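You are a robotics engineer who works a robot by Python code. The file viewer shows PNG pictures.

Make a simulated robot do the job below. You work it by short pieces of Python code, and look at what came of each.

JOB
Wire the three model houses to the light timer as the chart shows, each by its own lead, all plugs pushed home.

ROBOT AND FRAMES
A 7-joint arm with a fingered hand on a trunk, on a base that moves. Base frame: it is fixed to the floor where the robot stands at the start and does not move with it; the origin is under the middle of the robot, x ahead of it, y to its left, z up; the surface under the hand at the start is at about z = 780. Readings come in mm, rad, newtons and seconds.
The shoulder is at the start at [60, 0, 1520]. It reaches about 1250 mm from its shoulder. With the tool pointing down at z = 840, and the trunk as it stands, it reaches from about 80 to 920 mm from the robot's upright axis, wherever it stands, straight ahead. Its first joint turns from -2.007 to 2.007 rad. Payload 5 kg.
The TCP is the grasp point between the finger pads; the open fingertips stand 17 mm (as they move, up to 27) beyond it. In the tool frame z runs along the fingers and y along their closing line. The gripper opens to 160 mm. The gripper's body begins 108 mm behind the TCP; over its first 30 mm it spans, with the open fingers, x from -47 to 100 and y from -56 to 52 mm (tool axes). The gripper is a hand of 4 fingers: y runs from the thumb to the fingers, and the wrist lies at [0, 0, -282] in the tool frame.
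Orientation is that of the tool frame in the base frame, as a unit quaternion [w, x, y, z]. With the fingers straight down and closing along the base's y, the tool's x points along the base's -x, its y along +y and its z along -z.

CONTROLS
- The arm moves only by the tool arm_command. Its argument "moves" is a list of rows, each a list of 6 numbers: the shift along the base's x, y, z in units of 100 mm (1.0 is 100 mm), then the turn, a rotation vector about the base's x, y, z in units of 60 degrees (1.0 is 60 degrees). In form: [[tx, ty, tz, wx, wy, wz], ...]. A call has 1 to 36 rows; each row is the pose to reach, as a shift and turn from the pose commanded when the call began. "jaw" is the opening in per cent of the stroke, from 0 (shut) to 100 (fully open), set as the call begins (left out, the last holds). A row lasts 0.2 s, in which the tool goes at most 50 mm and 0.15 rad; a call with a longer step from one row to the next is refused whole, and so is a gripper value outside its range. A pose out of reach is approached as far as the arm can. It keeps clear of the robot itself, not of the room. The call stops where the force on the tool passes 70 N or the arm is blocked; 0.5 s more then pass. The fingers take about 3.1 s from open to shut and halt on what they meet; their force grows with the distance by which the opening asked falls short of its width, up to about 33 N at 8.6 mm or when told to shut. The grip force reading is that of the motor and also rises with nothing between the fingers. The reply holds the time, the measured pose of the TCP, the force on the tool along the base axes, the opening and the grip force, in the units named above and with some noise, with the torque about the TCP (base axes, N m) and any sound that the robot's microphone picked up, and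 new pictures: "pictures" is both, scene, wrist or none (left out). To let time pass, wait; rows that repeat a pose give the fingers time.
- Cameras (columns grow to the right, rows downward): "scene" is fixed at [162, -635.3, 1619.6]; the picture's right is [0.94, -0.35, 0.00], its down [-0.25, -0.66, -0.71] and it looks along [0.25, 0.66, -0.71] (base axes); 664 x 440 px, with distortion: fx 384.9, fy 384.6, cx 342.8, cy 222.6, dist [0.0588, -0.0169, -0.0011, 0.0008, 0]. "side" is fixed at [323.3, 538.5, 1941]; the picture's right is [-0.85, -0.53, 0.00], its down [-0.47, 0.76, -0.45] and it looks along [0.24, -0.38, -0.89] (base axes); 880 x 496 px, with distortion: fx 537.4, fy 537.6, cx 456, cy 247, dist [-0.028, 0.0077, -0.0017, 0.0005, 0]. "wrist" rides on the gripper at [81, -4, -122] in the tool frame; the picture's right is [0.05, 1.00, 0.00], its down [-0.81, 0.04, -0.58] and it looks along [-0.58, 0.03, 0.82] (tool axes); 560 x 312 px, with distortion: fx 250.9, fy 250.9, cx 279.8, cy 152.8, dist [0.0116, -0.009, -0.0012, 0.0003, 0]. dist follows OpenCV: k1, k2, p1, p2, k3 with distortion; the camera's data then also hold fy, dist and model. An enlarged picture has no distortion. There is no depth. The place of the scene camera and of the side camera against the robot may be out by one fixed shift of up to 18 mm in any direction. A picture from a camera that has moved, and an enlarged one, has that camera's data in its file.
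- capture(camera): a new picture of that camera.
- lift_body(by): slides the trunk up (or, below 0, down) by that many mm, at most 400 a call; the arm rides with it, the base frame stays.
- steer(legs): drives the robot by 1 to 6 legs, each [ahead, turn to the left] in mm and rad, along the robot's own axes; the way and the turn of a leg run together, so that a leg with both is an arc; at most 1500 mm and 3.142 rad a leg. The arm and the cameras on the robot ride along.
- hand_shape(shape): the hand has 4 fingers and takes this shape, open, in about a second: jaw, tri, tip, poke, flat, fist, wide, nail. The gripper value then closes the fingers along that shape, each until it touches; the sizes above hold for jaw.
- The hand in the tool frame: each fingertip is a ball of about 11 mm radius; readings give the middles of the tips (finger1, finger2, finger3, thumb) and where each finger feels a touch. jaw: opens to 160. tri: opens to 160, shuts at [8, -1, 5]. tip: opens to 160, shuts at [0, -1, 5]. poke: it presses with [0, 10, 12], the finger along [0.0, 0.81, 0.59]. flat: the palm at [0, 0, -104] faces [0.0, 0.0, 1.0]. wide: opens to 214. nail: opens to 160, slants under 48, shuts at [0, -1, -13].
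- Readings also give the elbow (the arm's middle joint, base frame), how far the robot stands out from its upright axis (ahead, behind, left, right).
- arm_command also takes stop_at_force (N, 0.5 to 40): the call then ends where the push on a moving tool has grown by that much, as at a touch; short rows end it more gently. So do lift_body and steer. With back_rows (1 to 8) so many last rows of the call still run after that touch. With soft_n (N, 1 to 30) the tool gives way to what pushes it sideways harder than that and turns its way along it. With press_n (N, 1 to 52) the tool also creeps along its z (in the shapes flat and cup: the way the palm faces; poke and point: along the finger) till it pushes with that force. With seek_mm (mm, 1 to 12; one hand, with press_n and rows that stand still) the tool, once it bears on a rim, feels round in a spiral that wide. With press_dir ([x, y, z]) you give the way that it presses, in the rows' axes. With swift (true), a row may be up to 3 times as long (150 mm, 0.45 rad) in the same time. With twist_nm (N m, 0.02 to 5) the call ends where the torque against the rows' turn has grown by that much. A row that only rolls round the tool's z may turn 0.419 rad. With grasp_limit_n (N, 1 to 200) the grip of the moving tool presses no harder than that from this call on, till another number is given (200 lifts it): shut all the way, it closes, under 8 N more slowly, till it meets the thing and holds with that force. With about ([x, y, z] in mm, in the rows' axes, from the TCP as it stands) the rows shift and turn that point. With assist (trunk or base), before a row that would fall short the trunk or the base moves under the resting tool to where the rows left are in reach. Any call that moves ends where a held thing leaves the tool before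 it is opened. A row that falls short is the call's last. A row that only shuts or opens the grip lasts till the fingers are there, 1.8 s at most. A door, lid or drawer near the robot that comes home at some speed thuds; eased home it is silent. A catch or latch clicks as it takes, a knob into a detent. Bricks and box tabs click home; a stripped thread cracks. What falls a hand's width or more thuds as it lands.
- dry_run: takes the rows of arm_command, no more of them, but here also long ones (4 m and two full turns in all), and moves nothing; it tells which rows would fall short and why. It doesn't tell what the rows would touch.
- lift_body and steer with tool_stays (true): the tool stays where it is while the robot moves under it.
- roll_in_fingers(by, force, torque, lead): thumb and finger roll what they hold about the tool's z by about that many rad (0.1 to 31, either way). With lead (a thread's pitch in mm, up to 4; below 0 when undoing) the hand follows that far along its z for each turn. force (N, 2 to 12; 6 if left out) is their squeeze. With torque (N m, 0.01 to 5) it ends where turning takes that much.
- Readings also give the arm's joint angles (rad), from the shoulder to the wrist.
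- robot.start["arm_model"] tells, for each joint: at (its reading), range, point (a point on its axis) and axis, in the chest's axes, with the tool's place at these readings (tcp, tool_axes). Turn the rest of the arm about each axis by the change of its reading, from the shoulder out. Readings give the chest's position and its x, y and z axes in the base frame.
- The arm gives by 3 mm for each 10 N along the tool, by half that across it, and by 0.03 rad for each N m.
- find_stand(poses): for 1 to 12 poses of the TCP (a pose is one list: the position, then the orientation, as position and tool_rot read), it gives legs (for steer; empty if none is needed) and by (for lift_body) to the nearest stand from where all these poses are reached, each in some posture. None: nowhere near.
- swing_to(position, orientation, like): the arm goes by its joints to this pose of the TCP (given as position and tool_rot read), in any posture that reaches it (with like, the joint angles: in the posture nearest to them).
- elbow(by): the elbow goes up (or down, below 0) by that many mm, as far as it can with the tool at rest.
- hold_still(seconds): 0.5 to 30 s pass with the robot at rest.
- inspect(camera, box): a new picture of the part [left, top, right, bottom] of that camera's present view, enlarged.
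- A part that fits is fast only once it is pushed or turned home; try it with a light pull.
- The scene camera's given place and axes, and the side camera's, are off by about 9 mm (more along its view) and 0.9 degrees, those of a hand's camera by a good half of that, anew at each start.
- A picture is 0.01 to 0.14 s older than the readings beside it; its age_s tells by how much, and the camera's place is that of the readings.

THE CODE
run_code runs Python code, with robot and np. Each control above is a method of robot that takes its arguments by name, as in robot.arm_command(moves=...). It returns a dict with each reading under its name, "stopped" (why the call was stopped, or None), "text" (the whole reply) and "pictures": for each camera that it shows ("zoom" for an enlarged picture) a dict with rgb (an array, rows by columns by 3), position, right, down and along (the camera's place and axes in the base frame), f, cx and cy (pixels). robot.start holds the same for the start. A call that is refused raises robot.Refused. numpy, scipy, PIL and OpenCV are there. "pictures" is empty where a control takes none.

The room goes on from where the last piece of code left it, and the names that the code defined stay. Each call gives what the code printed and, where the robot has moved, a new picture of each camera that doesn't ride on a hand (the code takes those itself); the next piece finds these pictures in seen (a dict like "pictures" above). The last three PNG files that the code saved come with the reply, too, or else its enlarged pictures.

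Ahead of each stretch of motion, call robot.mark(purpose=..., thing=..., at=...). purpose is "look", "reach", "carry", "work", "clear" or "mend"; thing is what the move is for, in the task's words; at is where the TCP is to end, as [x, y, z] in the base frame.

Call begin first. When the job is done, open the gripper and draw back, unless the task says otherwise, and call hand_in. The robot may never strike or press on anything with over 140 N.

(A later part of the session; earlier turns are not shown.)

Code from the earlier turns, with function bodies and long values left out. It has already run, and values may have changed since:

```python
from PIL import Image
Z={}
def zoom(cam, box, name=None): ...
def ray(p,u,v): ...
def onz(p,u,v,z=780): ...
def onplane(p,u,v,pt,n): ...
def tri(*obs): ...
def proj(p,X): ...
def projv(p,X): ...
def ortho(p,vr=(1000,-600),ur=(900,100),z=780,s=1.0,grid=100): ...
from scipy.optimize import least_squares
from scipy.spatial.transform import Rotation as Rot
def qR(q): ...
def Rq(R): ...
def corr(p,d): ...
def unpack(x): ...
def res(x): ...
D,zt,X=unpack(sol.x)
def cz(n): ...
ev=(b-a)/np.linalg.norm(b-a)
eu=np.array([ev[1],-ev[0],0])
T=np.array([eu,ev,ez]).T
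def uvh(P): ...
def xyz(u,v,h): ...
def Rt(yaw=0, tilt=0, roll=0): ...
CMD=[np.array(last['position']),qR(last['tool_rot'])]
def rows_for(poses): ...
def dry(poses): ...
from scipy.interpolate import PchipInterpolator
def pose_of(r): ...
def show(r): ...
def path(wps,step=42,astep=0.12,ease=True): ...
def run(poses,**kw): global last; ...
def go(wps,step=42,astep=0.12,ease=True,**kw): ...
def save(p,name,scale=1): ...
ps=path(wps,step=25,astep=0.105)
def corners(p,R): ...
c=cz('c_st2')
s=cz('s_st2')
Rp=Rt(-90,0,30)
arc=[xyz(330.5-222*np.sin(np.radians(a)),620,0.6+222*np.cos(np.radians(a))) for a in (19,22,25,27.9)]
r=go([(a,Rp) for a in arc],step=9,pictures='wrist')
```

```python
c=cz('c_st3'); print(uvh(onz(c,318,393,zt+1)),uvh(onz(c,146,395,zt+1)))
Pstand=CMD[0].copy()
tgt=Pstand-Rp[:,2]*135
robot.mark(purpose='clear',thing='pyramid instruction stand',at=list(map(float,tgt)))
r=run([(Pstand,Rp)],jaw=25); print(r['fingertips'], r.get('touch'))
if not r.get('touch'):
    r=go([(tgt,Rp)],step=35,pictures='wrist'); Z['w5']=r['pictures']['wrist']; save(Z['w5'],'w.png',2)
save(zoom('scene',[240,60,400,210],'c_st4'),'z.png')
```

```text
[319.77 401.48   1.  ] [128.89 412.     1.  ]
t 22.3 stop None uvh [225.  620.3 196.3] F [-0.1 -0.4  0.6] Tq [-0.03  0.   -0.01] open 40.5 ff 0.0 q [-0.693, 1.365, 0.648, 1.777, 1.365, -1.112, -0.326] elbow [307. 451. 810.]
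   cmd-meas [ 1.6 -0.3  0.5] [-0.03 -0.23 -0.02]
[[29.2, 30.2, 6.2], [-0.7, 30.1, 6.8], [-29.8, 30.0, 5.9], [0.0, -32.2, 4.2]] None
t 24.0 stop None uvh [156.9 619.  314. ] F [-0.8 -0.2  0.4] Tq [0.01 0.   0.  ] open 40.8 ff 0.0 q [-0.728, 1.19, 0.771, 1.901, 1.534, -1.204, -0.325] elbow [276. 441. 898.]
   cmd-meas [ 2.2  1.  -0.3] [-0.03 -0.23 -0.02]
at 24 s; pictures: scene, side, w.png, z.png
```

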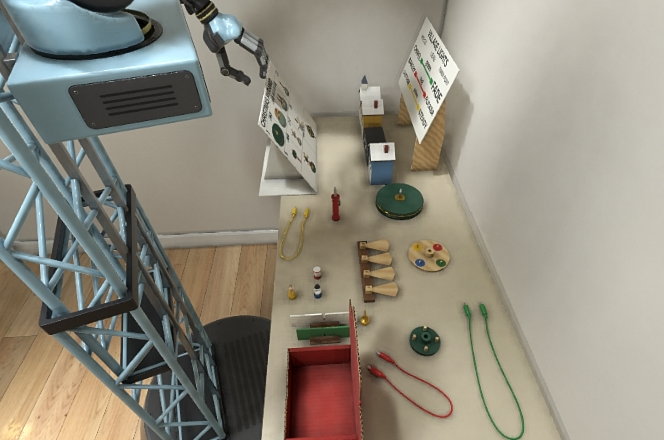

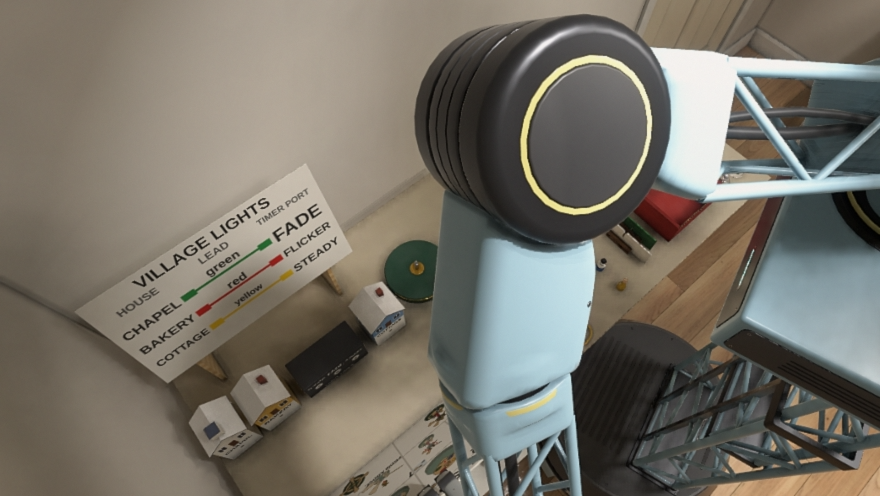

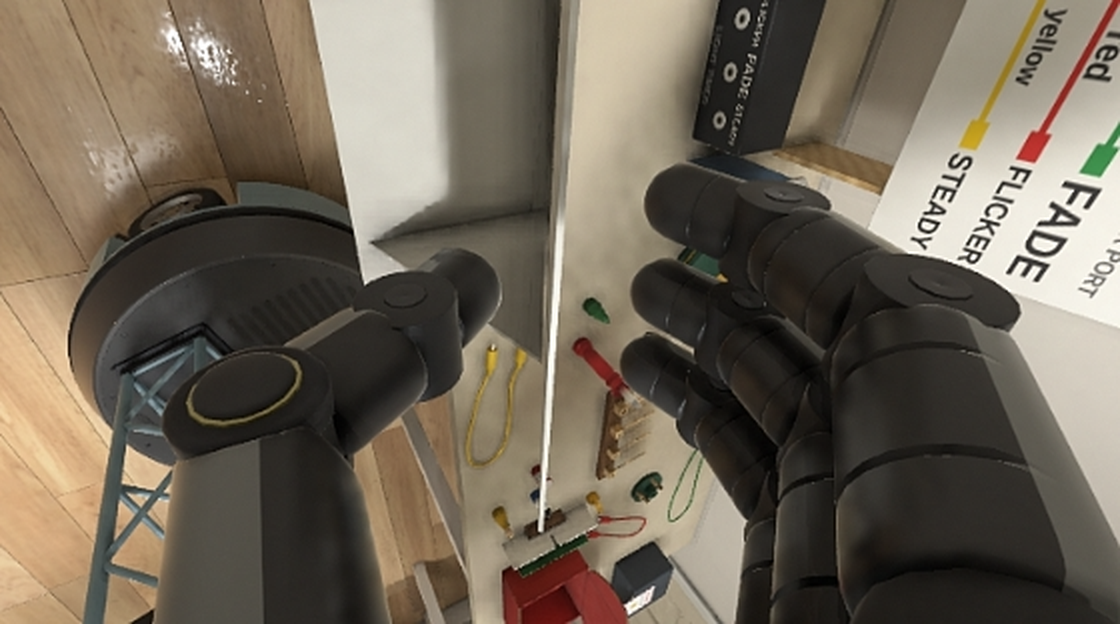

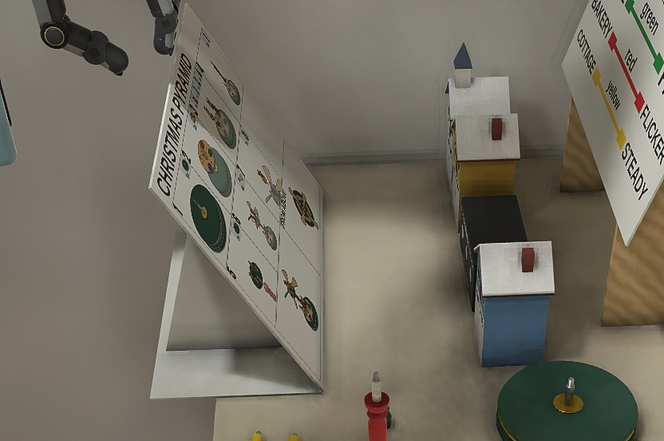

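```python
robot.mark(purpose='reach',thing='green lead',at=list(map(float,xyz(685,-70,12))))
r=robot.hand_shape(shape='tip'); last=r; print(r['text'])
save(zoom('scene',[190,0,330,110],'c_hand2'),'z.png')
w=robot.capture(camera='wrist')['pictures']['wrist']; save(w,'w.png',2)
c=cz('c_st4'); print(uvh(onz(c,323,393,zt+1)),uvh(onz(c,150,398,zt+1)),uvh(onz(c,322,190,zt+1)))
```

```text
time: 24.9
position: [333.9, 544.3, 1092.2]
tool_rot: [0.207, 0.778, 0.573, 0.152]
wrist_force: [0.1, -0.4, -0.6]
torque: [0.0, 0.0, -0.01]
opening: 160.0
finger_force: 0.0
shape: tip
fingertips: [[29.8, 116.9, -9.1], [0.0, 89.2, 7.3], [-30.1, 116.0, -7.8], [-0.9, -89.0, 5.1]]
joint angles: [-0.728, 1.192, 0.771, 1.901, 1.534, -1.206, -0.325]
elbow: [393.7, 339.3, 1677.5]
trunk travel left (down, up): [-875.0, 115.0]
robot x, y, heading: [3.4, -1.6, -0.001]
stands out: [491.0, 310.0, 672.0, 350.0]
chest position: [0.7, 0.3, 1520.6]
chest axes: [[1.0, 0.0, -0.0001], [0.0, 1.0, -0.0003], [0.0001, 0.0003, 1.0]]
[325.31 401.07   1.  ] [133.77 406.64   1.  ] [331.46 818.54   1.  ]
at 25 s; pictures: scene, side, z.png, w.png
```

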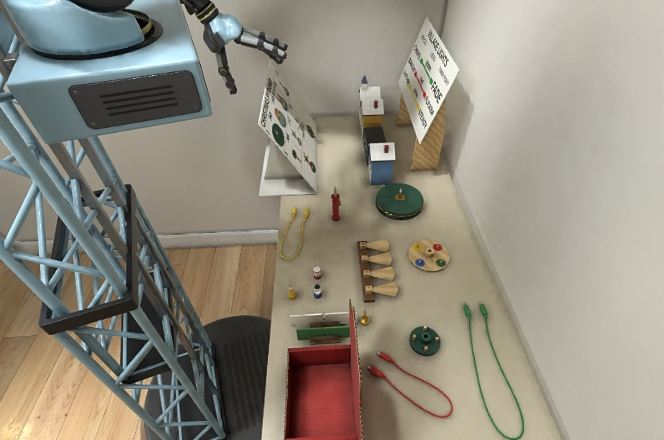

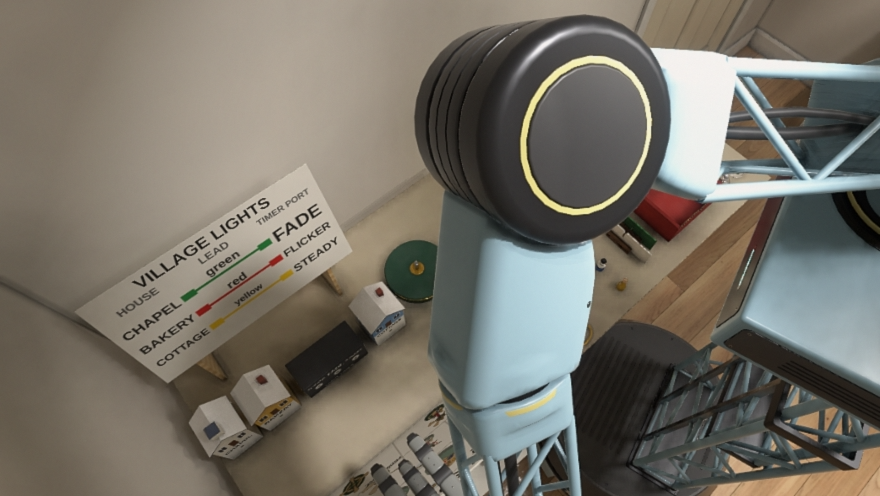

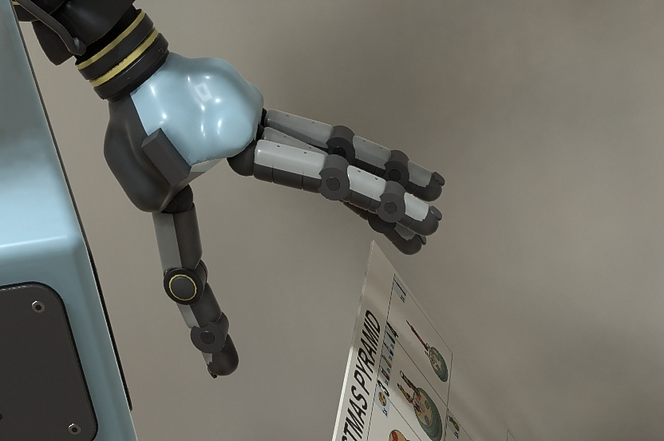

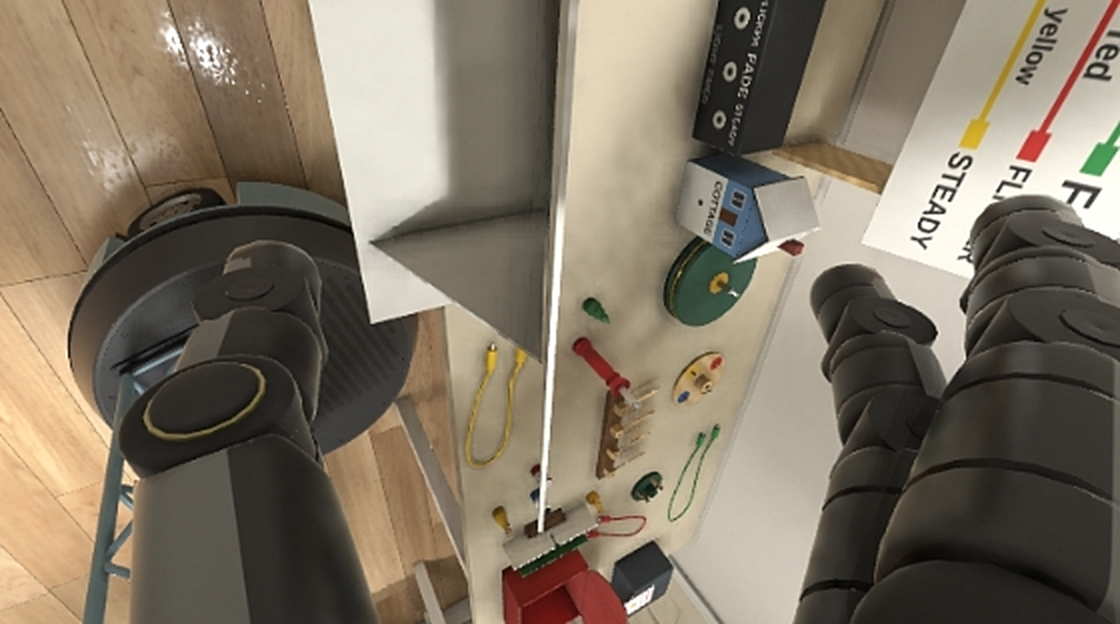

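```python
a=zoom('side',[0,240,260,496],'s_wall'); b=zoom('scene',[380,0,500,180],'c_wall')
def enh(p,name):
    im=p['rgb'].astype(float); lo,hi=np.percentile(im,2),np.percentile(im,90)
    Image.fromarray(np.clip((im-lo)/(hi-lo)*255,0,255).astype(np.uint8)).save(name)
enh(a,'a.png'); enh(b,'b.png')
save(zoom('scene',[200,100,400,260],'c_wall2'),'c.png')
```

```text
at 25 s; pictures: a.png, b.png, c.png
```

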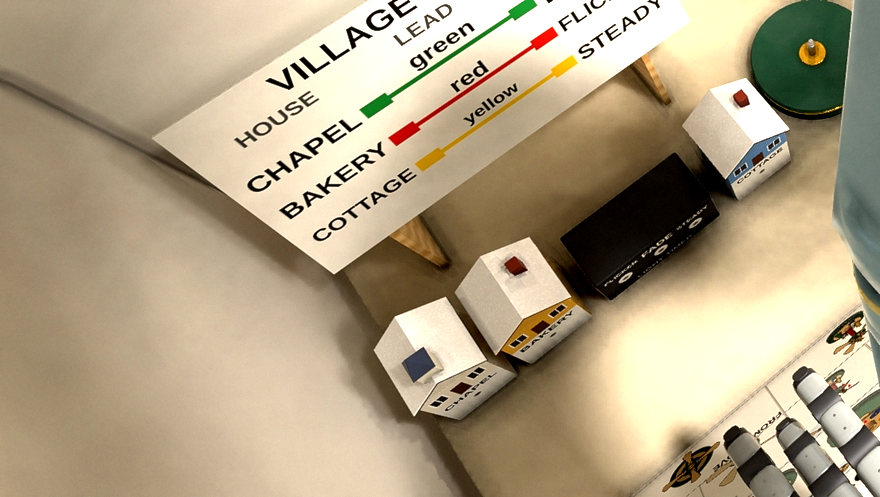

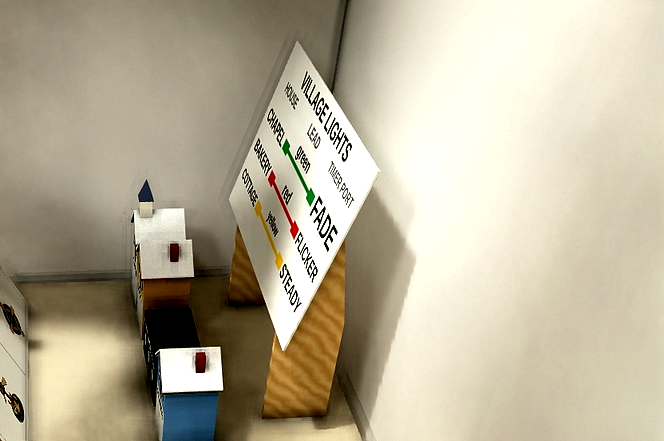

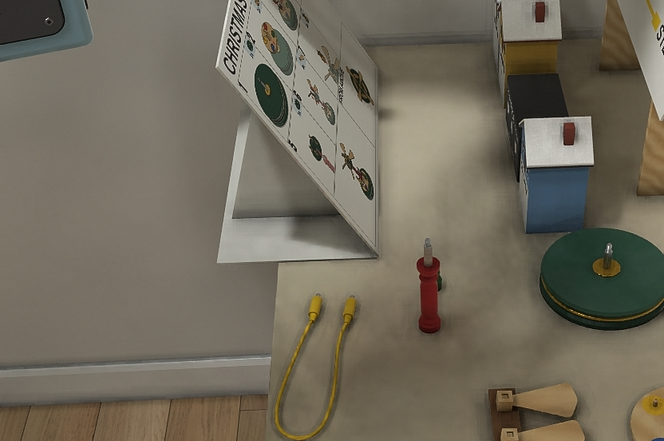

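```python
a=cz('s_wall'); b=cz('c_wall')
def line2(p,px):
    o,d=ray(p,*px); return uvh(o)[:2],(T.T@d)[:2]
for pa in [(10,77),(150,152),(205,182)]:
    for pb in [(346,5),(335,75)]:
        o1,d1=line2(a,pa); o2,d2=line2(b,pb); t=np.linalg.solve(np.array([d1,-d2]).T,o2-o1); print((o1+t[0]*d1).round(0),end=' ')
print()
print('table end',uvh(onz(a,440,425,zt)),uvh(onz(a,478,494,zt)),uvh(onz(a,345,275,zt)),uvh(onz(b,60,283,zt)))
w=Z['w1']
print('floor line',uvh(onz(w,620/2,116/2,0)),uvh(onz(w,820/2,78/2,0)))
c=cz('c_wall2'); print(uvh(onz(c,100,403,0)),uvh(onz(c,265,395,0)))
X,e=tri((w,620/2,100/2),(c,265,395)); 
o,d=ray(w,700/2,88/2); print(uvh(onz(w,700/2,88/2,0)))
print('chapel',uvh(onz(a,460,420,zt)),uvh(onz(a,515,375,zt)),uvh(onplane(a,479,393,xyz(512,0,0),eu)))
```

```text
[802. 903.] [803. 903.] [804. 908.] [805. 909.] [805. 911.] [806. 912.] 
table end [519.82 897.71   0.  ] [436.21 901.24   0.  ] [727.62 899.89   0.  ] [387.18 879.81   0.  ]
floor line [-382.92  957.4  -778.4 ] [-1257.17   939.39  -778.4 ]
[-268.08  885.6  -778.4 ] [  62.48  883.56 -778.4 ]
[-679.66  912.39 -778.4 ]
chapel [510.42 879.18   0.  ] [511.57 811.17   0.  ] [512.   843.88  27.65]
at 25 s; pictures: none, as the robot has not moved
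```

```python
CAMP=np.array([81,-4,-122.]); 
p,R=pose_of(last); w=robot.capture(camera='wrist')['pictures']['wrist']
CAMA=R.T@np.array([w['right'],w['down'],w['along']]).T; print(R.T@(w['position']-p),CAMA.round(3))
WT=dict(w); WT.update(position=CAMP,right=CAMA[:,0],down=CAMA[:,1],along=CAMA[:,2])
def tp(px,x): return onplane(WT,px[0]/2,px[1]/2,[x,0,0],np.array([1.,0,0])).round(1)
for nm,d in {'2.5':dict(M=(317,375),I=(472,293),P=(847,268),D=(692,189)),'40':dict(M=(243,392),I=(404,295),P=(942,283),D=(784,195)),'71':dict(M=(198,402),I=(355,297),P=(1000,298),D=(845,201))}.items():
    print(nm,tp(d['M'],14),tp(d['I'],12),tp(d['P'],43),tp(d['D'],42))
print('MCP rim',tp((243,405),12),tp((397,385),12),'link',tp((195,620),0),tp((412,620),0))
print('PIP rim',tp((776,265),42),tp((919,290),42))
for t in [(-0.2,-12.3,2.9)]: print(proj(WT,t)*2)
print(proj(WT,(0,-32.2,4.2))*2,proj(WT,(-0.7,30.1,6.8))*2,proj(WT,(29.2,30.2,6.2))*2,proj(WT,(-29.8,30,5.9))*2)
```

```text
[  81.32   -6.   -125.04] [[ 0.05 -0.81 -0.58]
 [ 1.    0.04  0.03]
 [-0.   -0.58  0.82]]
2.5 [ 14.  -45.7 -52.9] [ 12.  -21.5 -20.7] [ 43.   42.7 -55.1] [ 42.   25.7 -23.3]
40 [ 14.  -56.7 -57.9] [ 12.  -37.3 -22.7] [ 43.   55.6 -58.5] [ 42.   44.6 -24.2]
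71 [ 14.  -62.9 -60.6] [ 12.  -48.3 -24.4] [ 43.  62. -62.] [ 42.   56.6 -25.9]
MCP rim [ 12.  -56.7 -59.1] [ 12.  -31.2 -52.8] link [  0.  -52.  -89.2] [  0.  -21.3 -88.6]
PIP rim [ 42.   32.5 -53.4] [ 42.   52.2 -59.1]
[516.38 283.97]
[449.43 278.17] [656.27 284.2 ] [675.14 192.31] [642.34 358.03]
at 25 s; pictures: none, as the robot has not moved
```

```python
AM=robot.start['arm_model']
def fk(q,chest=np.array([0.5,0.5,1520.7])):
    R=np.eye(3); t=np.zeros(3); pts=[]
    for i in range(7):
        a=np.array(AM['axis'][i]); a/=np.linalg.norm(a); pt=np.array(AM['point'][i])
        pts.append(R@pt+t+chest)
        Ri=Rot.from_rotvec(a*(q[i]-AM['at'][i])).as_matrix()
        t=R@(pt-Ri@pt)+t; R=R@Ri
    return R@np.array(AM['tcp'])+t+chest, R@np.array(AM['tool_axes']).T, pts
p,R,pts=fk(last['joint angles']); print(p,last['position'],np.degrees(Rot.from_matrix(R@qR(last['tool_rot']).T).as_rotvec()),pts[3],last['elbow'])
LO,HI=np.array(AM['range']).T
def ik(p,R,q0,wz=0.02):
    def f(q):
        a,b,pts=fk(q); return np.r_[(a-p)/10,Rot.from_matrix(b@R.T).as_rotvec()*30,(q-q0)*0.3]
    s=least_squares(f,np.clip(q0,LO+1e-3,HI-1e-3),bounds=(LO,HI)); return s.x,np.linalg.norm(s.fun[:6])
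def sim(ps,q=None,every=4):
    q=np.array(last['joint angles']) if q is None else q
    for i,(p,R) in enumerate(ps):
        q,e=ik(p,R,q)
        if i%every==0 or i==len(ps)-1: print(i,q.round(2),round(e,2),uvh(fk(q)[2][3]).round(0))
    return q
sg=cz('s_g'); 
for a,b in [((253,252),(372,170)),((367,359),(487,274))]:
    A=uvh(onz(sg,*a,zt+7)); B=uvh(onz(sg,*b,zt+7)); print(A,B,np.degrees(np.arctan2(*(A-B)[1::-1])))
Rg=Rt(90,30,3)
for name,ys in dict(ccw=(-45,10,60),cw=(-135,-190,-240)).items():
    wps=[(xyz(280,480,370),Rt(ys[0],8,20)),(xyz(480,250,330),Rt(ys[1],16,12)),(xyz(660,20,220),Rt(ys[2],25,6)),(xyz(725,-110,75),Rg)]
    ps=path(wps); print(name,len(ps)); q=sim(ps,every=6); robot_r=dry(ps[-1::-1][::-1][-36:])
```

```text
[ 334.11  544.13 1092.23] [333.9, 544.3, 1092.2] [-0.07 -0.05  0.06] [ 395.14  339.43 1676.55] [393.7, 339.3, 1677.5]
[726.37 -43.77   7.  ] [725.55 -81.57   7.  ] 88.76039966485605
[686.29 -43.31   7.  ] [685.66 -81.51   7.  ] 89.05313677641018
ccw 28
0 [-0.7   1.17  0.77  1.94  1.51 -1.19 -0.37] 0.0 [286. 432. 910.]
6 [-0.31  0.91  0.72  2.35  1.2  -0.83 -0.98] 0.0 [ 380.  279. 1024.]
12 [ 0.11  0.84  0.44  2.47  0.46 -0.53 -1.52] 0.0 [ 446.  113. 1045.]
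18 [ 0.67  1.01  0.4   2.18 -0.36 -0.16 -2.03] 0.0 [ 478. -126.  972.]
24 [ 1.16  1.55  0.76  1.52 -0.73  0.57 -2.91] 0.0 [ 405. -342.  720.]
27 [ 1.36  2.15  1.47  1.22 -1.57  1.25 -3.  ] 0.89 [ 301. -322.  467.]
every row is in reach
fingertips at the last pose, as now bent (base frame): [[538.0, -315.0, 851.0], [575.0, -291.0, 851.0], [556.0, -265.0, 880.0], [744.0, -345.0, 843.0]]
cw 30
0 [-0.7   1.18  0.78  1.9   1.57 -1.21 -0.31] 0.0 [286. 435. 903.]
6 [-0.33  1.08  0.86  1.98  1.94 -1.15 -0.15] 0.0 [404. 315. 951.]
12 [ 0.15  1.05  0.81  2.05  2.11 -0.95 -0.06] 0.0 [496. 119. 963.]
18 [ 0.63  1.15  0.74  1.9   2.3  -0.85 -0.15] 0.0 [ 511. -106.  915.]
24 [ 0.97  1.42  0.71  1.51  2.5  -0.83 -0.22] 0.0 [ 466. -268.  784.]
29 [ 1.1   1.69  0.72  1.18  2.6  -0.77 -0.24] 0.0 [ 421. -314.  650.]
every row is in reach
fingertips at the last pose, as now bent (base frame): [[538.0, -315.0, 851.0], [575.0, -291.0, 851.0], [556.0, -265.0, 880.0], [744.0, -345.0, 843.0]]
at 25 s; pictures: scene, side
```

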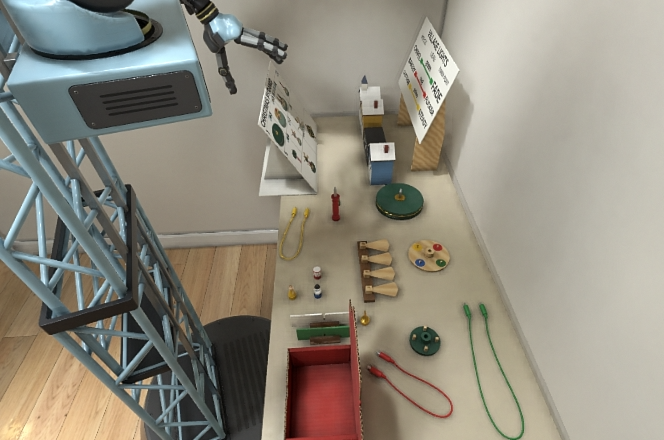

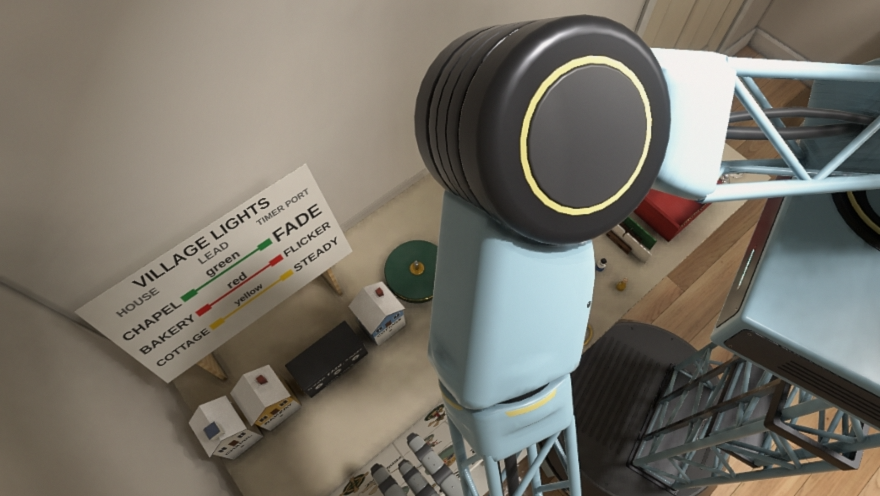

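```python
def path_from(p,R,wps,**k):
    old=list(CMD); CMD[:]=[p,R]; ps=path(wps,**k); CMD[:]=old; return ps
Pgr=xyz(725,-76,14)
carry=[(xyz(715,-60,300),Rt(90,30,3)),(xyz(690,0,680),Rt(70,35,3)),(xyz(470,380,690),Rt(20,30,5)),(xyz(440,520,400),Rt(0,30,15)),(xyz(450,614,60),Rt(0,30,35))]
ps2=path_from(Pgr,Rg,carry); print(len(ps2))
print('cw'); sim(ps2,np.array([1.1,1.69,0.72,1.18,2.6,-0.77,-0.24]),every=6)
print('ccw'); sim(ps2,np.array([1.36,2.15,1.47,1.22,-1.57,1.25,-3.]),every=6)
for ys in ((-45,10,60),(-135,-190,-240)):
    wps=[(xyz(280,480,370),Rt(ys[0],8,20)),(xyz(480,250,330),Rt(ys[1],16,12)),(xyz(660,20,220),Rt(ys[2],25,6)),(xyz(725,-110,75),Rg),(Pgr,Rg)]
    r=dry(wps+carry)
```

```text
45
cw
0 [ 1.05  1.76  0.71  1.14  2.6  -0.73 -0.23] 0.0 [ 432. -290.  619.]
6 [ 1.15  1.32  0.78  1.58  2.66 -0.74 -0.04] 0.0 [ 406. -329.  835.]
12 [ 1.31  0.96  1.    1.79  2.86 -0.81  0.15] 0.0 [ 316. -319. 1008.]
18 [ 1.51  0.69  1.37  2.1   2.86 -0.58  0.81] 0.0 [ 211. -270. 1122.]
24 [ 1.36  0.18  1.6   2.4   2.86 -0.21  1.76] 0.0 [ 138.  -37. 1234.]
30 [ 1.95 -0.31  2.54  2.33  2.52 -0.08  3.  ] 2.1 [  97.  204. 1206.]
36 [ 1.93 -0.31  2.57  2.47  2.86  0.11  2.91] 24.77 [  91.  206. 1206.]
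42 [ 1.89 -0.31  2.57  2.55  2.86  0.24  3.  ] 49.01 [  85.  207. 1206.]
44 [ 1.89 -0.31  2.57  2.57  2.86  0.25  3.  ] 53.57 [  85.  207. 1206.]
ccw
0 [ 1.31  2.18  1.44  1.17 -1.57  1.18 -3.  ] 0.88 [ 312. -301.  452.]
6 [ 1.41  1.96  1.55  1.58 -1.46  1.36 -2.71] 0.0 [ 300. -377.  553.]
12 [ 1.45  1.74  1.78  1.79 -1.27  1.43 -2.32] 0.0 [ 300. -413.  666.]
18 [ 1.45  1.51  1.92  2.1  -1.28  1.24 -1.54] 0.0 [ 300. -418.  787.]
24 [ 1.1   1.17  1.9   2.4  -1.55  1.17 -0.36] 0.0 [ 405. -277.  949.]
30 [ 0.45  1.07  1.51  2.32 -1.81  1.29  0.59] 0.0 [499.  -2. 978.]
36 [ 0.16  1.45  1.11  2.16 -2.34  1.34  1.03] 0.0 [545. 128. 781.]
42 [-0.07  1.7   0.72  1.77 -2.86  1.06  1.52] 0.02 [504. 225. 647.]
44 [-0.61  1.54  0.17  1.67 -2.86  0.88  2.32] 0.13 [360. 418. 716.]
would fall short: row 8, 9, 10 (row 8: joint 5 at its end (1 is at the shoulder); short by 73.0 mm and 0.157 rad; another posture of the arm reaches the last pose; with assist the robot looks for a place from which the rows are in reach)
fingertips at the last pose, as now bent (base frame): [[612.0, 557.0, 898.0], [638.0, 524.0, 883.0], [657.0, 525.0, 922.0], [593.0, 384.0, 783.0]]
would fall short: row 8, 9, 10 (row 8: joint 5 at its end (1 is at the shoulder); short by 74.0 mm and 0.157 rad; another posture of the arm reaches the last pose; with assist the robot looks for a place from which the rows are in reach)
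fingertips at the last pose, as now bent (base frame): [[612.0, 557.0, 898.0], [638.0, 524.0, 883.0], [657.0, 525.0, 922.0], [593.0, 384.0, 783.0]]
at 25 s; pictures: scene, side
```

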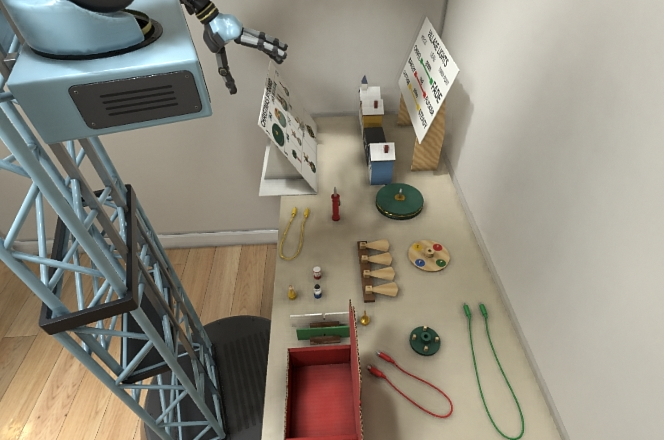

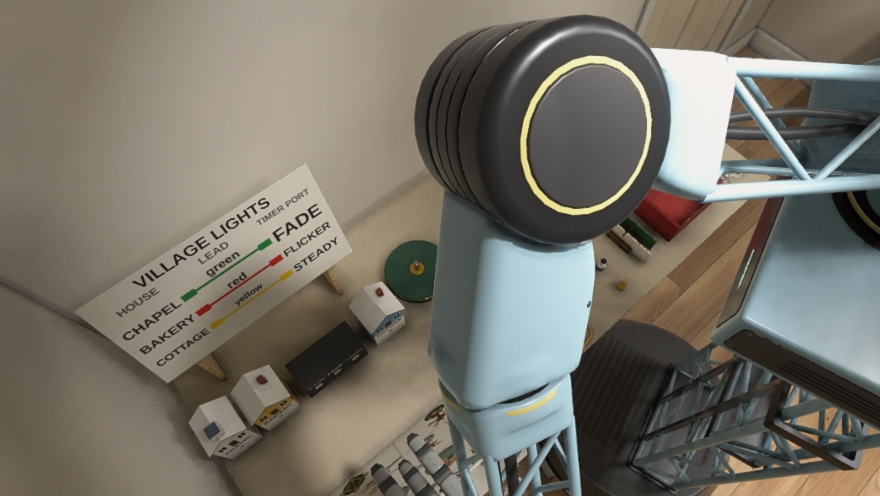

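```python
def ik3(p,R,q0,q3):
    def f(q):
        a,b,pts=fk(q); return np.r_[(a-p)/10,Rot.from_matrix(b@R.T).as_rotvec()*30,(q[2]-q3)*10]
    s=least_squares(f,q0); return s.x,np.linalg.norm(s.fun[:6])
def wrap(a): return (a+np.pi)%(2*np.pi)-np.pi
def tab(name,p,R,q3s=(0.0,0.35,0.7,1.0)):
    print(name)
    b=np.arctan2(p[1],p[0])
    for q3 in q3s:
        best=None
        for s5,s6 in ((0,.7),(1.5,.7),(-1.5,.7),(3,.7)):
            q,e=ik3(p,R,np.array([-b+q3*.7,1.3,q3,1.5,s5,s6,0]),q3)
            if e<0.05 and q[3]>0: best=q;break
        if best is None: print('  none'); continue
        q=best.copy(); q[4:]=wrap(q[4:]); alt=np.array([wrap(q[4]+np.pi),-q[5],wrap(q[6]+np.pi)])
        if q[5]<0: q[4:],alt=alt.copy(),q[4:].copy()
        print('  ',q[:4].round(2),'A',q[4:].round(2),'B',alt.round(2),'elbow',uvh(fk(q)[2][3]).round(0))
tab('green pick',Pgr,Rg,(-0.4,0,0.35,0.7,1.0,1.3))
tab('high',xyz(690,0,650),Rt(90,30,3),(0.35,0.7))
tab('high2',xyz(440,430,650),Rt(0,30,3),(0.35,0.7))
tab('fade roll35',xyz(470,614,35),Rt(0,30,35),(0.35,0.7))
tab('fade roll0',xyz(470,614,35),Rt(0,33,0),(0.35,0.7))
tab('chapel flipped',xyz(470,844,35),Rt(180,-35,-9),(0.35,0.7))
tab('red pick',xyz(476,-180,14),Rt(150,30,3),(0.35,0.7))
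tab('yellow pick',xyz(256,305,14),Rt(90,30,3),(0.35,0.7))
```

```text
green pick
   [ 0.4   1.69 -0.4   1.08] A [1.24 1.   2.04] B [-1.91 -1.   -1.11] elbow [544. -46. 642.]
   [0.63 1.65 0.   1.08] A [0.71 0.78 2.22] B [-2.44 -0.78 -0.92] elbow [ 525. -143.  662.]
   [0.84 1.68 0.35 1.08] A [0.12 0.69 2.53] B [-3.02 -0.69 -0.61] elbow [ 487. -221.  647.]
   [1.03 1.79 0.7  1.08] A [-0.52  0.74  2.88] B [ 2.63 -0.74 -0.26] elbow [ 434. -280.  602.]
   [1.16 1.93 1.   1.08] A [-0.99  0.88  3.08] B [ 2.15 -0.88 -0.06] elbow [ 384. -305.  543.]
   [1.25 2.11 1.3  1.08] A [-1.37  1.07 -3.1 ] B [ 1.77 -1.07  0.04] elbow [ 339. -300.  477.]
high
   [0.81 0.54 0.35 1.75] A [0.38 1.06 2.75] B [-2.76 -1.06 -0.39] elbow [ 319. -109. 1150.]
   [1.05 0.62 0.7  1.75] A [0.15 1.02 2.94] B [-2.99 -1.02 -0.2 ] elbow [ 307. -177. 1131.]
high2
   [-0.4   0.21  0.35  2.26] A [-1.   0.6  0.3] B [ 2.14 -0.6  -2.84] elbow [ 157.  124. 1222.]
   [-0.09  0.25  0.7   2.26] A [-1.09  0.67  0.38] B [ 2.05 -0.67 -2.76] elbow [ 191.  105. 1217.]
fade roll35
   [-0.4   1.64  0.35  1.59] A [-2.92  0.89  2.06] B [ 0.22 -0.89 -1.08] elbow [427. 349. 670.]
   [-0.07  1.82  0.7   1.59] A [-2.99  0.97  1.56] B [ 0.15 -0.97 -1.58] elbow [490. 218. 585.]
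fade roll0
   [-0.6   1.6   0.35  1.36] A [-1.88  0.8   1.05] B [ 1.27 -0.8  -2.09] elbow [355. 418. 689.]
   [-0.36  1.74  0.7   1.36] A [-2.14  1.08  0.89] B [ 1.   -1.08 -2.25] elbow [425. 339. 627.]
chapel flipped
   [-0.88  1.91  0.35  0.42] A [-1.32  0.77 -2.67] B [ 1.82 -0.77  0.48] elbow [217. 448. 539.]
   [-0.81  1.95  0.7   0.42] A [-1.7   0.86 -2.66] B [ 1.44 -0.86  0.48] elbow [232. 437. 529.]
red pick
   [1.03 1.6  0.35 1.45] A [-0.68  0.77  2.12] B [ 2.46 -0.77 -1.02] elbow [ 439. -301.  686.]
   [1.3  1.76 0.7  1.45] A [-1.2   1.04  2.38] B [ 1.94 -1.04 -0.77] elbow [ 343. -373.  616.]
yellow pick
   [0.36 1.78 0.35 2.11] A [2.86 0.67 0.11] B [-0.28 -0.67 -3.03] elbow [537.   5. 599.]
  none
at 25 s; pictures: none, as the robot has not moved
```

```python
def dry2(poses):
    r=robot.dry_run(moves=rows_for(poses)); print('  ',r['text'].split('\n')[0][:420]); return r
Rg=Rt(89,33,3)
carry=[(xyz(715,-60,200),Rt(82,33,3)),(xyz(700,-30,450),Rt(65,30,3)),(xyz(680,20,650),Rt(45,25,3)),(xyz(570,220,660),Rt(25,20,3)),(xyz(460,400,650),Rt(5,20,0)),(xyz(440,480,400),Rt(0,28,0)),(xyz(440,560,200),Rt(0,33,0)),(xyz(450,614,50),Rt(3,33,5)),(xyz(487,614,35),Rt(3,33,5))]
for nm,ys in dict(ccw=(-45,10,60),cw=(-135,-190,-240)).items():
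    wps=[(xyz(280,480,370),Rt(ys[0],8,20)),(xyz(480,250,330),Rt(ys[1],16,12)),(xyz(660,20,220),Rt(ys[2],25,6)),(xyz(725,-110,75),Rg),(Pgr,Rg)]
    print(nm); dry2(wps+carry)
    print(' turn cw about z'); dry2(wps+[(Pgr,Rg@Rot.from_euler('z',a).as_matrix()) for a in np.arange(0.25,3.1,0.25)])
    print(' turn ccw about z'); dry2(wps+[(Pgr,Rg@Rot.from_euler('z',-a).as_matrix()) for a in np.arange(0.25,3.1,0.25)])
```

```text
ccw
   every row is in reach
 turn cw about z
   every row is in reach
 turn ccw about z
   every row is in reach
cw
   every row is in reach
 turn cw about z
   every row is in reach
 turn ccw about z
   every row is in reach
at 25 s; pictures: scene, side
```

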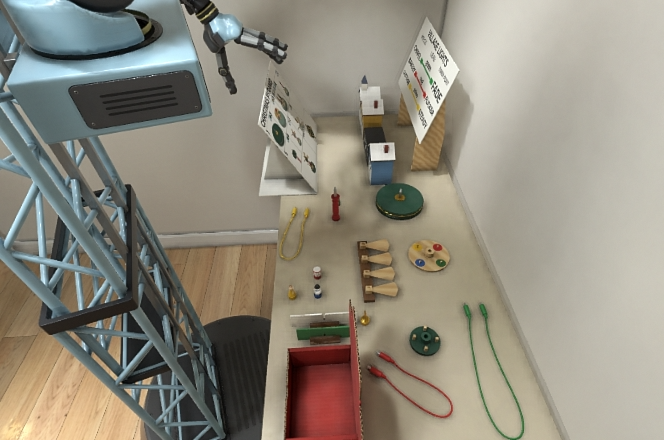

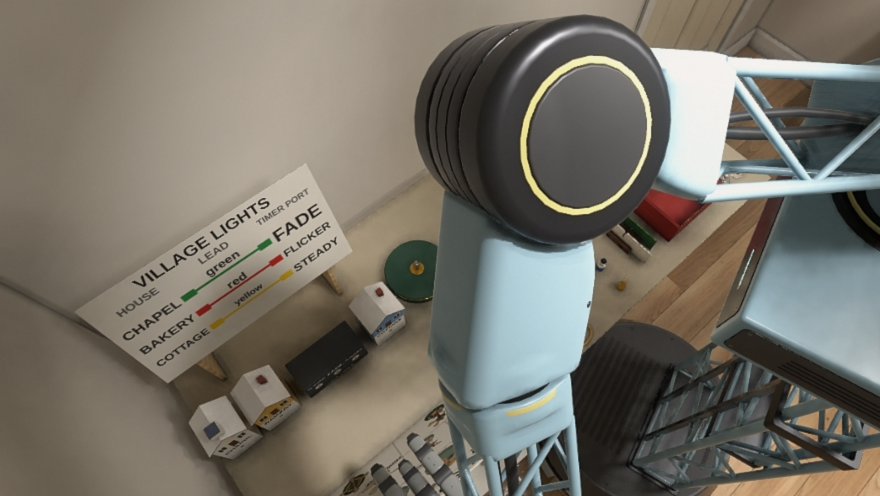

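```python
for nm,ys in dict(ccw=(-45,10,60),cw=(-135,-190,-240)).items():
    wps=[(xyz(280,480,370),Rt(ys[0],8,20)),(xyz(480,250,330),Rt(ys[1],16,12)),(xyz(660,20,220),Rt(ys[2],25,6)),(xyz(725,-110,75),Rg),(Pgr,Rg)]
    ps=path(wps,step=48,astep=0.145,ease=False); n=len(ps); print(nm,n)
    for sgn in (1,-1):
        dry2(ps+[(Pgr,Rg@Rot.from_euler('z',sgn*a).as_matrix()) for a in (np.arange(36-n)+1)*0.3])
```

```text
ccw 25
   every row is in reach
   every row is in reach
cw 26
   every row is in reach
   every row is in reach
at 25 s; pictures: scene, side
```

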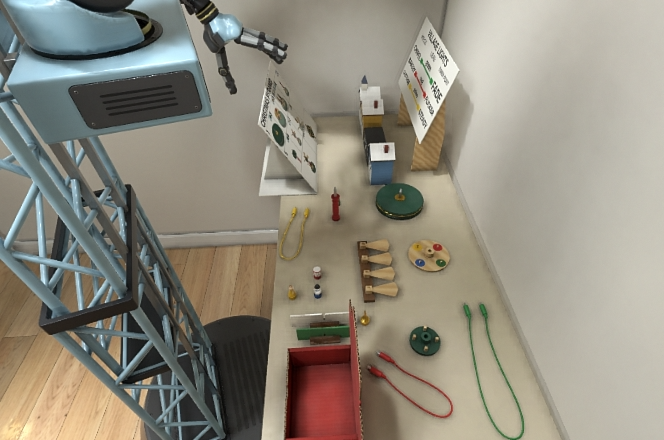

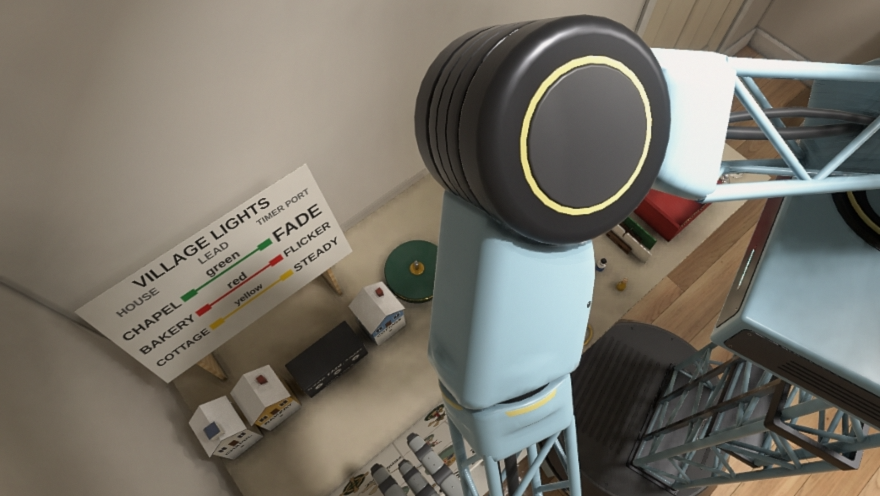

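```python
def jpath(qs,step=42,astep=0.125,ease=True):
    qs=np.array(qs); c=np.r_[0,np.cumsum(np.linalg.norm(np.diff(qs,axis=0),axis=1))]
    f=PchipInterpolator(c,qs); s=np.linspace(0,c[-1],40)
    return [fk(f(x))[:2] for x in s[1:]]
def handpts(p,R,op=20):
    L=[(0,-op/2-11,4),(0,op/2+11,6),(30,120,-10),(-30,120,-10),(0,-63,-55),(0,60,-58),(100,15,-103),(100,-23,-103),(100,15,-141),(100,-23,-141),(50,-56,-125),(-47,-56,-125),(50,52,-125),(-47,52,-125),(0,0,-282)]
    return np.array([uvh(p+R@np.array(x)) for x in L])
Rg=Rt(89,32,3)
Ppre=xyz(726,-76,14)-Rg[:,2]*70
q_now=np.array(last['joint angles'])
q1,_=ik3(xyz(215,560,400),CMD[1],q_now,0.75)
qe,e=ik3(Ppre,Rg,np.array([0.95,1.7,0.55,1.1,-0.3,0.72,2.7]),0.6); print(q1,qe,e)
qm=(q1+qe)/2; qm[3]+=0.25; qm[1]-=0.2
wps=jpath([q_now,q1,qm,qe]); wps[-1]=(Ppre,Rg)
ps=path(wps); print(len(ps))
for i in range(0,len(ps),3):
    hp=handpts(*ps[i],op=160 if i<4 else 60); print(i,uvh(ps[i][0]).round(0),(T.T@ps[i][1][:,2]).round(2),'minh',hp[:,2].min().round(0),'maxu',hp[:,0].max().round(0))
sim(ps,every=4)
```

```text
[-0.62  0.95  0.75  2.11  1.61 -1.1  -0.36] [ 1.04  1.66  0.6   1.15 -0.28  0.76  2.75] 4.124266021792248e-14
38
0 [166. 611. 331.] [ 0.5   0.   -0.86] minh 282.0 maxu 265.0
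3 [234. 558. 393.] [ 0.46 -0.   -0.89] minh 347.0 maxu 337.0
6 [311. 573. 371.] [ 0.36  0.09 -0.93] minh 355.0 maxu 423.0
9 [383. 590. 362.] [ 0.3   0.22 -0.93] minh 354.0 maxu 490.0
12 [456. 596. 358.] [ 0.26  0.35 -0.9 ] minh 338.0 maxu 548.0
15 [533. 579. 356.] [ 0.22  0.47 -0.86] minh 308.0 maxu 607.0
18 [614. 525. 347.] [ 0.17  0.55 -0.82] minh 283.0 maxu 695.0
21 [691. 433. 322.] [ 0.13  0.6  -0.79] minh 255.0 maxu 779.0
24 [745. 328. 284.] [ 0.1   0.61 -0.78] minh 216.0 maxu 831.0
27 [776. 217. 238.] [ 0.07  0.61 -0.79] minh 179.0 maxu 852.0
30 [783. 105. 186.] [ 0.05  0.59 -0.81] minh 142.0 maxu 850.0
33 [768.  -5. 131.] [ 0.01  0.56 -0.83] minh 107.0 maxu 832.0
36 [ 734. -101.   80.] [-0.03  0.53 -0.84] minh 75.0 maxu 799.0
0 [-0.71  1.16  0.78  1.94  1.54 -1.21 -0.33] 0.0 [283. 432. 915.]
4 [-0.44  1.01  0.82  2.1   1.52 -1.06 -0.29] 0.0 [360. 336. 985.]
8 [-0.21  1.05  0.83  2.06  1.32 -0.85  0.02] 0.0 [432. 266. 966.]
12 [ 0.03  1.14  0.89  2.    1.11 -0.69  0.34] 0.0 [497. 175. 926.]
16 [ 0.3   1.27  0.97  1.92  1.03 -0.52  0.53] 0.0 [541.  56. 868.]
20 [ 0.51  1.31  0.91  1.81  1.43 -0.24  0.36] 0.01 [543. -51. 846.]
24 [ 0.83  1.58  1.09  1.65  1.9  -0.47 -0.11] 0.0 [ 509. -198.  719.]
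28 [ 1.    1.71  1.11  1.49  2.09 -0.65 -0.2 ] 0.0 [ 459. -268.  656.]
32 [ 1.12  1.78  1.06  1.32  2.19 -0.79 -0.17] 0.0 [ 415. -310.  620.]
36 [ 1.21  1.83  0.98  1.16  2.26 -0.9  -0.1 ] 0.0 [ 379. -335.  592.]
37 [ 1.22  1.83  0.97  1.15  2.27 -0.91 -0.09] 0.0 [ 376. -337.  590.]
at 25 s; pictures: none, as the robot has not moved
```

```python
P1=xyz(250,520,420); R1=Rt(-100,5,22)
q1=sim(path([(xyz(175,600,370),Rt(-90,0,28)),(P1,R1)]),every=9)
for P2u in [(620,-90,260),(660,-110,230),(560,-60,300)]:
    P2=xyz(*P2u); R2=Rt(92,22,3)
    q2,e=ik3(P2,R2,np.array([0.95,1.4,0.55,1.5,-0.3,0.72,2.7]),0.55); print(P2u,q2.round(2),e)
    tr=[fk(q1+(q2-q1)*s) for s in np.linspace(0,1,21)]
    H=np.array([handpts(t[0],t[1],60) for t in tr]); print('  maxu',H[...,0].max().round(0),'minh',H[...,2].min(1).round(0)[::2],'tcp',[tuple(uvh(t[0]).round(0).astype(int).tolist()) for t in tr[::4]])
    sim(path_from(P2,R2,[(Ppre,Rg),(Pgr,Rg)]),q2,every=20)
```

```text
0 [-0.7   1.16  0.79  1.93  1.55 -1.2  -0.34] 0.0 [283. 431. 915.]
5 [-0.38  0.97  0.91  2.1   1.78 -1.14 -0.46] 0.0 [ 368.  312. 1003.]
(620, -90, 260) [ 1.09  1.16  0.55  1.82 -0.41  0.51  3.02] 3.7418830214324864e-11
  maxu 782.0 minh [401. 385. 383. 359. 330. 309. 296. 276. 264. 260. 254.] tcp [(250, 520, 420), (437, 562, 390), (601, 510, 380), (698, 369, 359), (708, 161, 314), (620, -90, 260)]
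0 [ 1.1   1.2   0.56  1.77 -0.41  0.53  3.  ] 0.0 [ 409. -307.  889.]
8 [ 1.01  1.78  0.64  1.07 -0.36  0.73  2.78] 0.0 [ 440. -275.  606.]
(660, -110, 230) [ 1.07  1.25  0.55  1.67 -0.41  0.58  2.98] 2.4540225306262813e-12
  maxu 818.0 minh [401. 383. 380. 351. 321. 299. 282. 259. 242. 234. 224.] tcp [(250, 520, 420), (442, 575, 386), (618, 528, 374), (729, 382, 349), (748, 160, 295), (660, -110, 230)]
0 [ 1.08  1.29  0.56  1.62 -0.4   0.6   2.96] 0.0 [ 424. -307.  845.]
7 [ 1.01  1.78  0.64  1.07 -0.36  0.73  2.78] 0.0 [ 440. -274.  606.]
(560, -60, 300) [ 1.11  1.04  0.55  2.03 -0.4   0.41  3.05] 2.5055216484788868e-14
  maxu 731.0 minh [401. 388. 387. 371. 343. 324. 313. 299. 292. 294. 294.] tcp [(250, 520, 420), (430, 544, 395), (576, 485, 388), (655, 351, 373), (651, 161, 340), (560, -60, 300)]
0 [ 1.1   1.07  0.54  1.98 -0.36  0.43  3.  ] 0.0 [ 390. -293.  951.]
10 [ 1.    1.77  0.62  1.07 -0.32  0.73  2.76] 0.0 [ 444. -271.  610.]
at 25 s; pictures: none, as the robot has not moved
```

```python
def Rlean(spin_yaw,zdir):
    R=Rt(spin_yaw,0,0); z=T@np.array(zdir,float); z/=np.linalg.norm(z)
    ax=np.cross(R[:,2],z); s=np.linalg.norm(ax)
    return (Rot.from_rotvec(ax/s*np.arctan2(s,R[:,2]@z)).as_matrix()@R) if s>1e-9 else R
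P1=xyz(430,260,390); R1=Rlean(-150,(0.3,0.08,-0.95))
ps=path([(xyz(200,585,380),Rt(-93,0,28)),(P1,R1)]); q1=sim(ps,every=4)
P2=xyz(620,-85,250); R2=Rlean(110,(0.0,0.36,-0.93))
q2,e=ik3(P2,R2,np.array([0.95,1.4,0.55,1.5,-0.3,0.72,2.7]),0.55); print(q2.round(2),e)
def swingcheck(q1,q2,op=30):
    tr=[fk(q1+(q2-q1)*s) for s in np.linspace(0,1,21)]
    H=np.array([handpts(t[0],t[1],op) for t in tr]); print('  maxu',H[...,0].max().round(0),'minh',H[...,2].min(1).round(0)[::2],'tcp',[tuple(uvh(t[0]).round(0).astype(int).tolist()) for t in tr[::4]]); return H
swingcheck(q1,q2)
robot.mark(purpose='reach',thing='green lead',at=list(map(float,Pgr)))
r=run(ps,jaw=14); print(r['fingertips'])
H=swingcheck(np.array(r['joint angles']),q2)
```

```text
0 [-0.7   1.16  0.78  1.93  1.55 -1.2  -0.33] 0.0 [285. 431. 914.]
4 [-0.43  0.99  0.83  2.17  1.54 -1.08 -0.11] 0.0 [360. 331. 991.]
8 [-0.07  0.89  0.81  2.4   1.31 -0.89  0.27] 0.0 [ 427.  195. 1032.]
12 [ 0.34  0.85  0.78  2.53  1.04 -0.74  0.46] 0.0 [ 453.   34. 1050.]
13 [ 0.38  0.84  0.78  2.53  1.01 -0.73  0.47] 0.0 [ 452.   18. 1051.]
[ 1.1   1.17  0.55  1.87 -0.47  0.41  2.74] 1.4103075871627277e-11
  maxu 713.0 minh [384. 369. 343. 323. 307. 295. 279. 264. 251. 241. 234.] tcp [(430, 260, 390), (509, 281, 374), (578, 254, 359), (624, 181, 335), (641, 66, 297), (620, -85, 250)]
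t 28.2 stop None uvh [430.1 258.3 390.8] F [-0.8 -0.2  0.3] Tq [-0.    0.01  0.01] open 20.7 ff 0.1 q [0.374, 0.834, 0.77, 2.538, 1.0, -0.716, 0.489] elbow [ 448.   22. 1053.]
   cmd-meas [-0.1  1.7 -0.8] [-0.26  0.27  0.11]
[[29.4, 120.6, -10.1], [0.1, 20.9, 7.3], [-30.0, 124.6, -15.1], [-0.7, -24.4, 4.1]]
  maxu 712.0 minh [385. 370. 344. 324. 308. 296. 280. 264. 252. 241. 234.] tcp [(430, 259, 391), (507, 280, 375), (576, 253, 360), (623, 180, 335), (640, 65, 297), (620, -85, 250)]
at 28 s; pictures: scene, side
```

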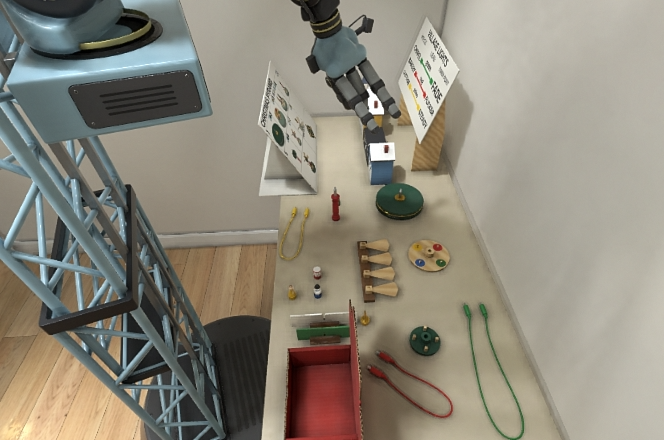

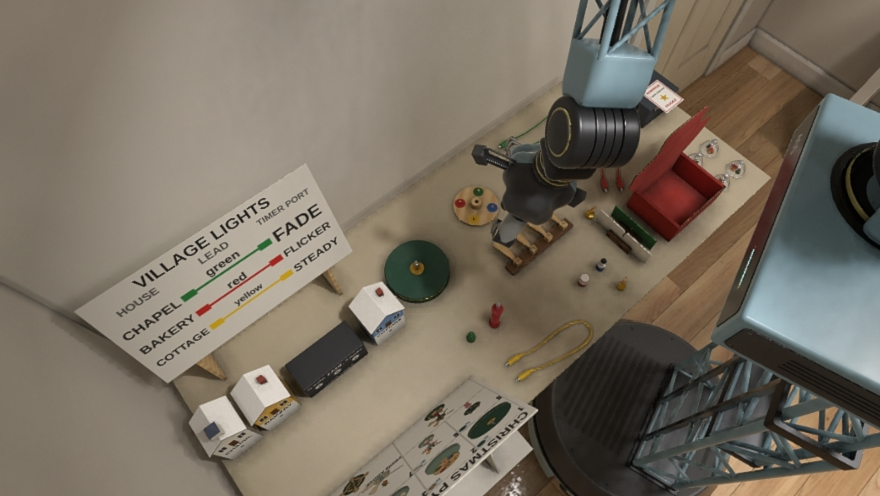

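```python
def sync(r):
    global last
    last=r; CMD[:]=list(pose_of(r)); show(r)
r=robot.swing_to(position=list(map(float,P2)),orientation=Rq(R2),like=list(map(float,q2))); sync(r)
if not r['stopped'] and abs(r['joint angles'][6]-q2[6])<0.5:
    Ppre=xyz(726,-76,14)-Rg[:,2]*60
    ps=path([(Ppre,Rg)]); sim(ps,every=3)
    r=run(ps,pictures='wrist'); Z['wg1']=r['pictures']['wrist']; save(Z['wg1'],'w.png',2); print(r['fingertips'])
    save(zoom('wrist',[200,60,380,200],'wg1z'),'z.png',1.5)
```

```text
t 33.0 stop None uvh [620.5 -84.7 249.5] F [0.8 0.1 0. ] Tq [-0.03  0.01 -0.02] open 21.4 ff 0.1 q [1.077, 1.154, 0.524, 1.869, -0.408, 0.393, 2.684] elbow [ 406. -296.  910.]
0 [ 1.08  1.2   0.52  1.82 -0.4   0.42  2.69] 0.0 [ 415. -301.  889.]
3 [ 1.06  1.47  0.55  1.46 -0.3   0.59  2.71] 0.0 [ 436. -309.  758.]
6 [ 1.02  1.66  0.57  1.14 -0.24  0.75  2.72] 0.0 [ 444. -289.  660.]
t 35.0 stop None uvh [ 727.5 -108.    62. ] F [ 0.2 -0.3  0.2] Tq [ 0.03 -0.    0.01] open 21.4 ff 0.1 q [1.0, 1.651, 0.536, 1.14, -0.169, 0.745, 2.691] elbow [ 449. -283.  662.]
   cmd-meas [0.6 0.2 2.8] [-0.25 -0.17  0.2 ]
[[29.7, 125.5, -15.2], [0.0, 21.9, 7.5], [-30.5, 124.0, -14.3], [-0.7, -24.4, 4.1]]
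at 35 s; pictures: scene, side, w.png, z.png
```

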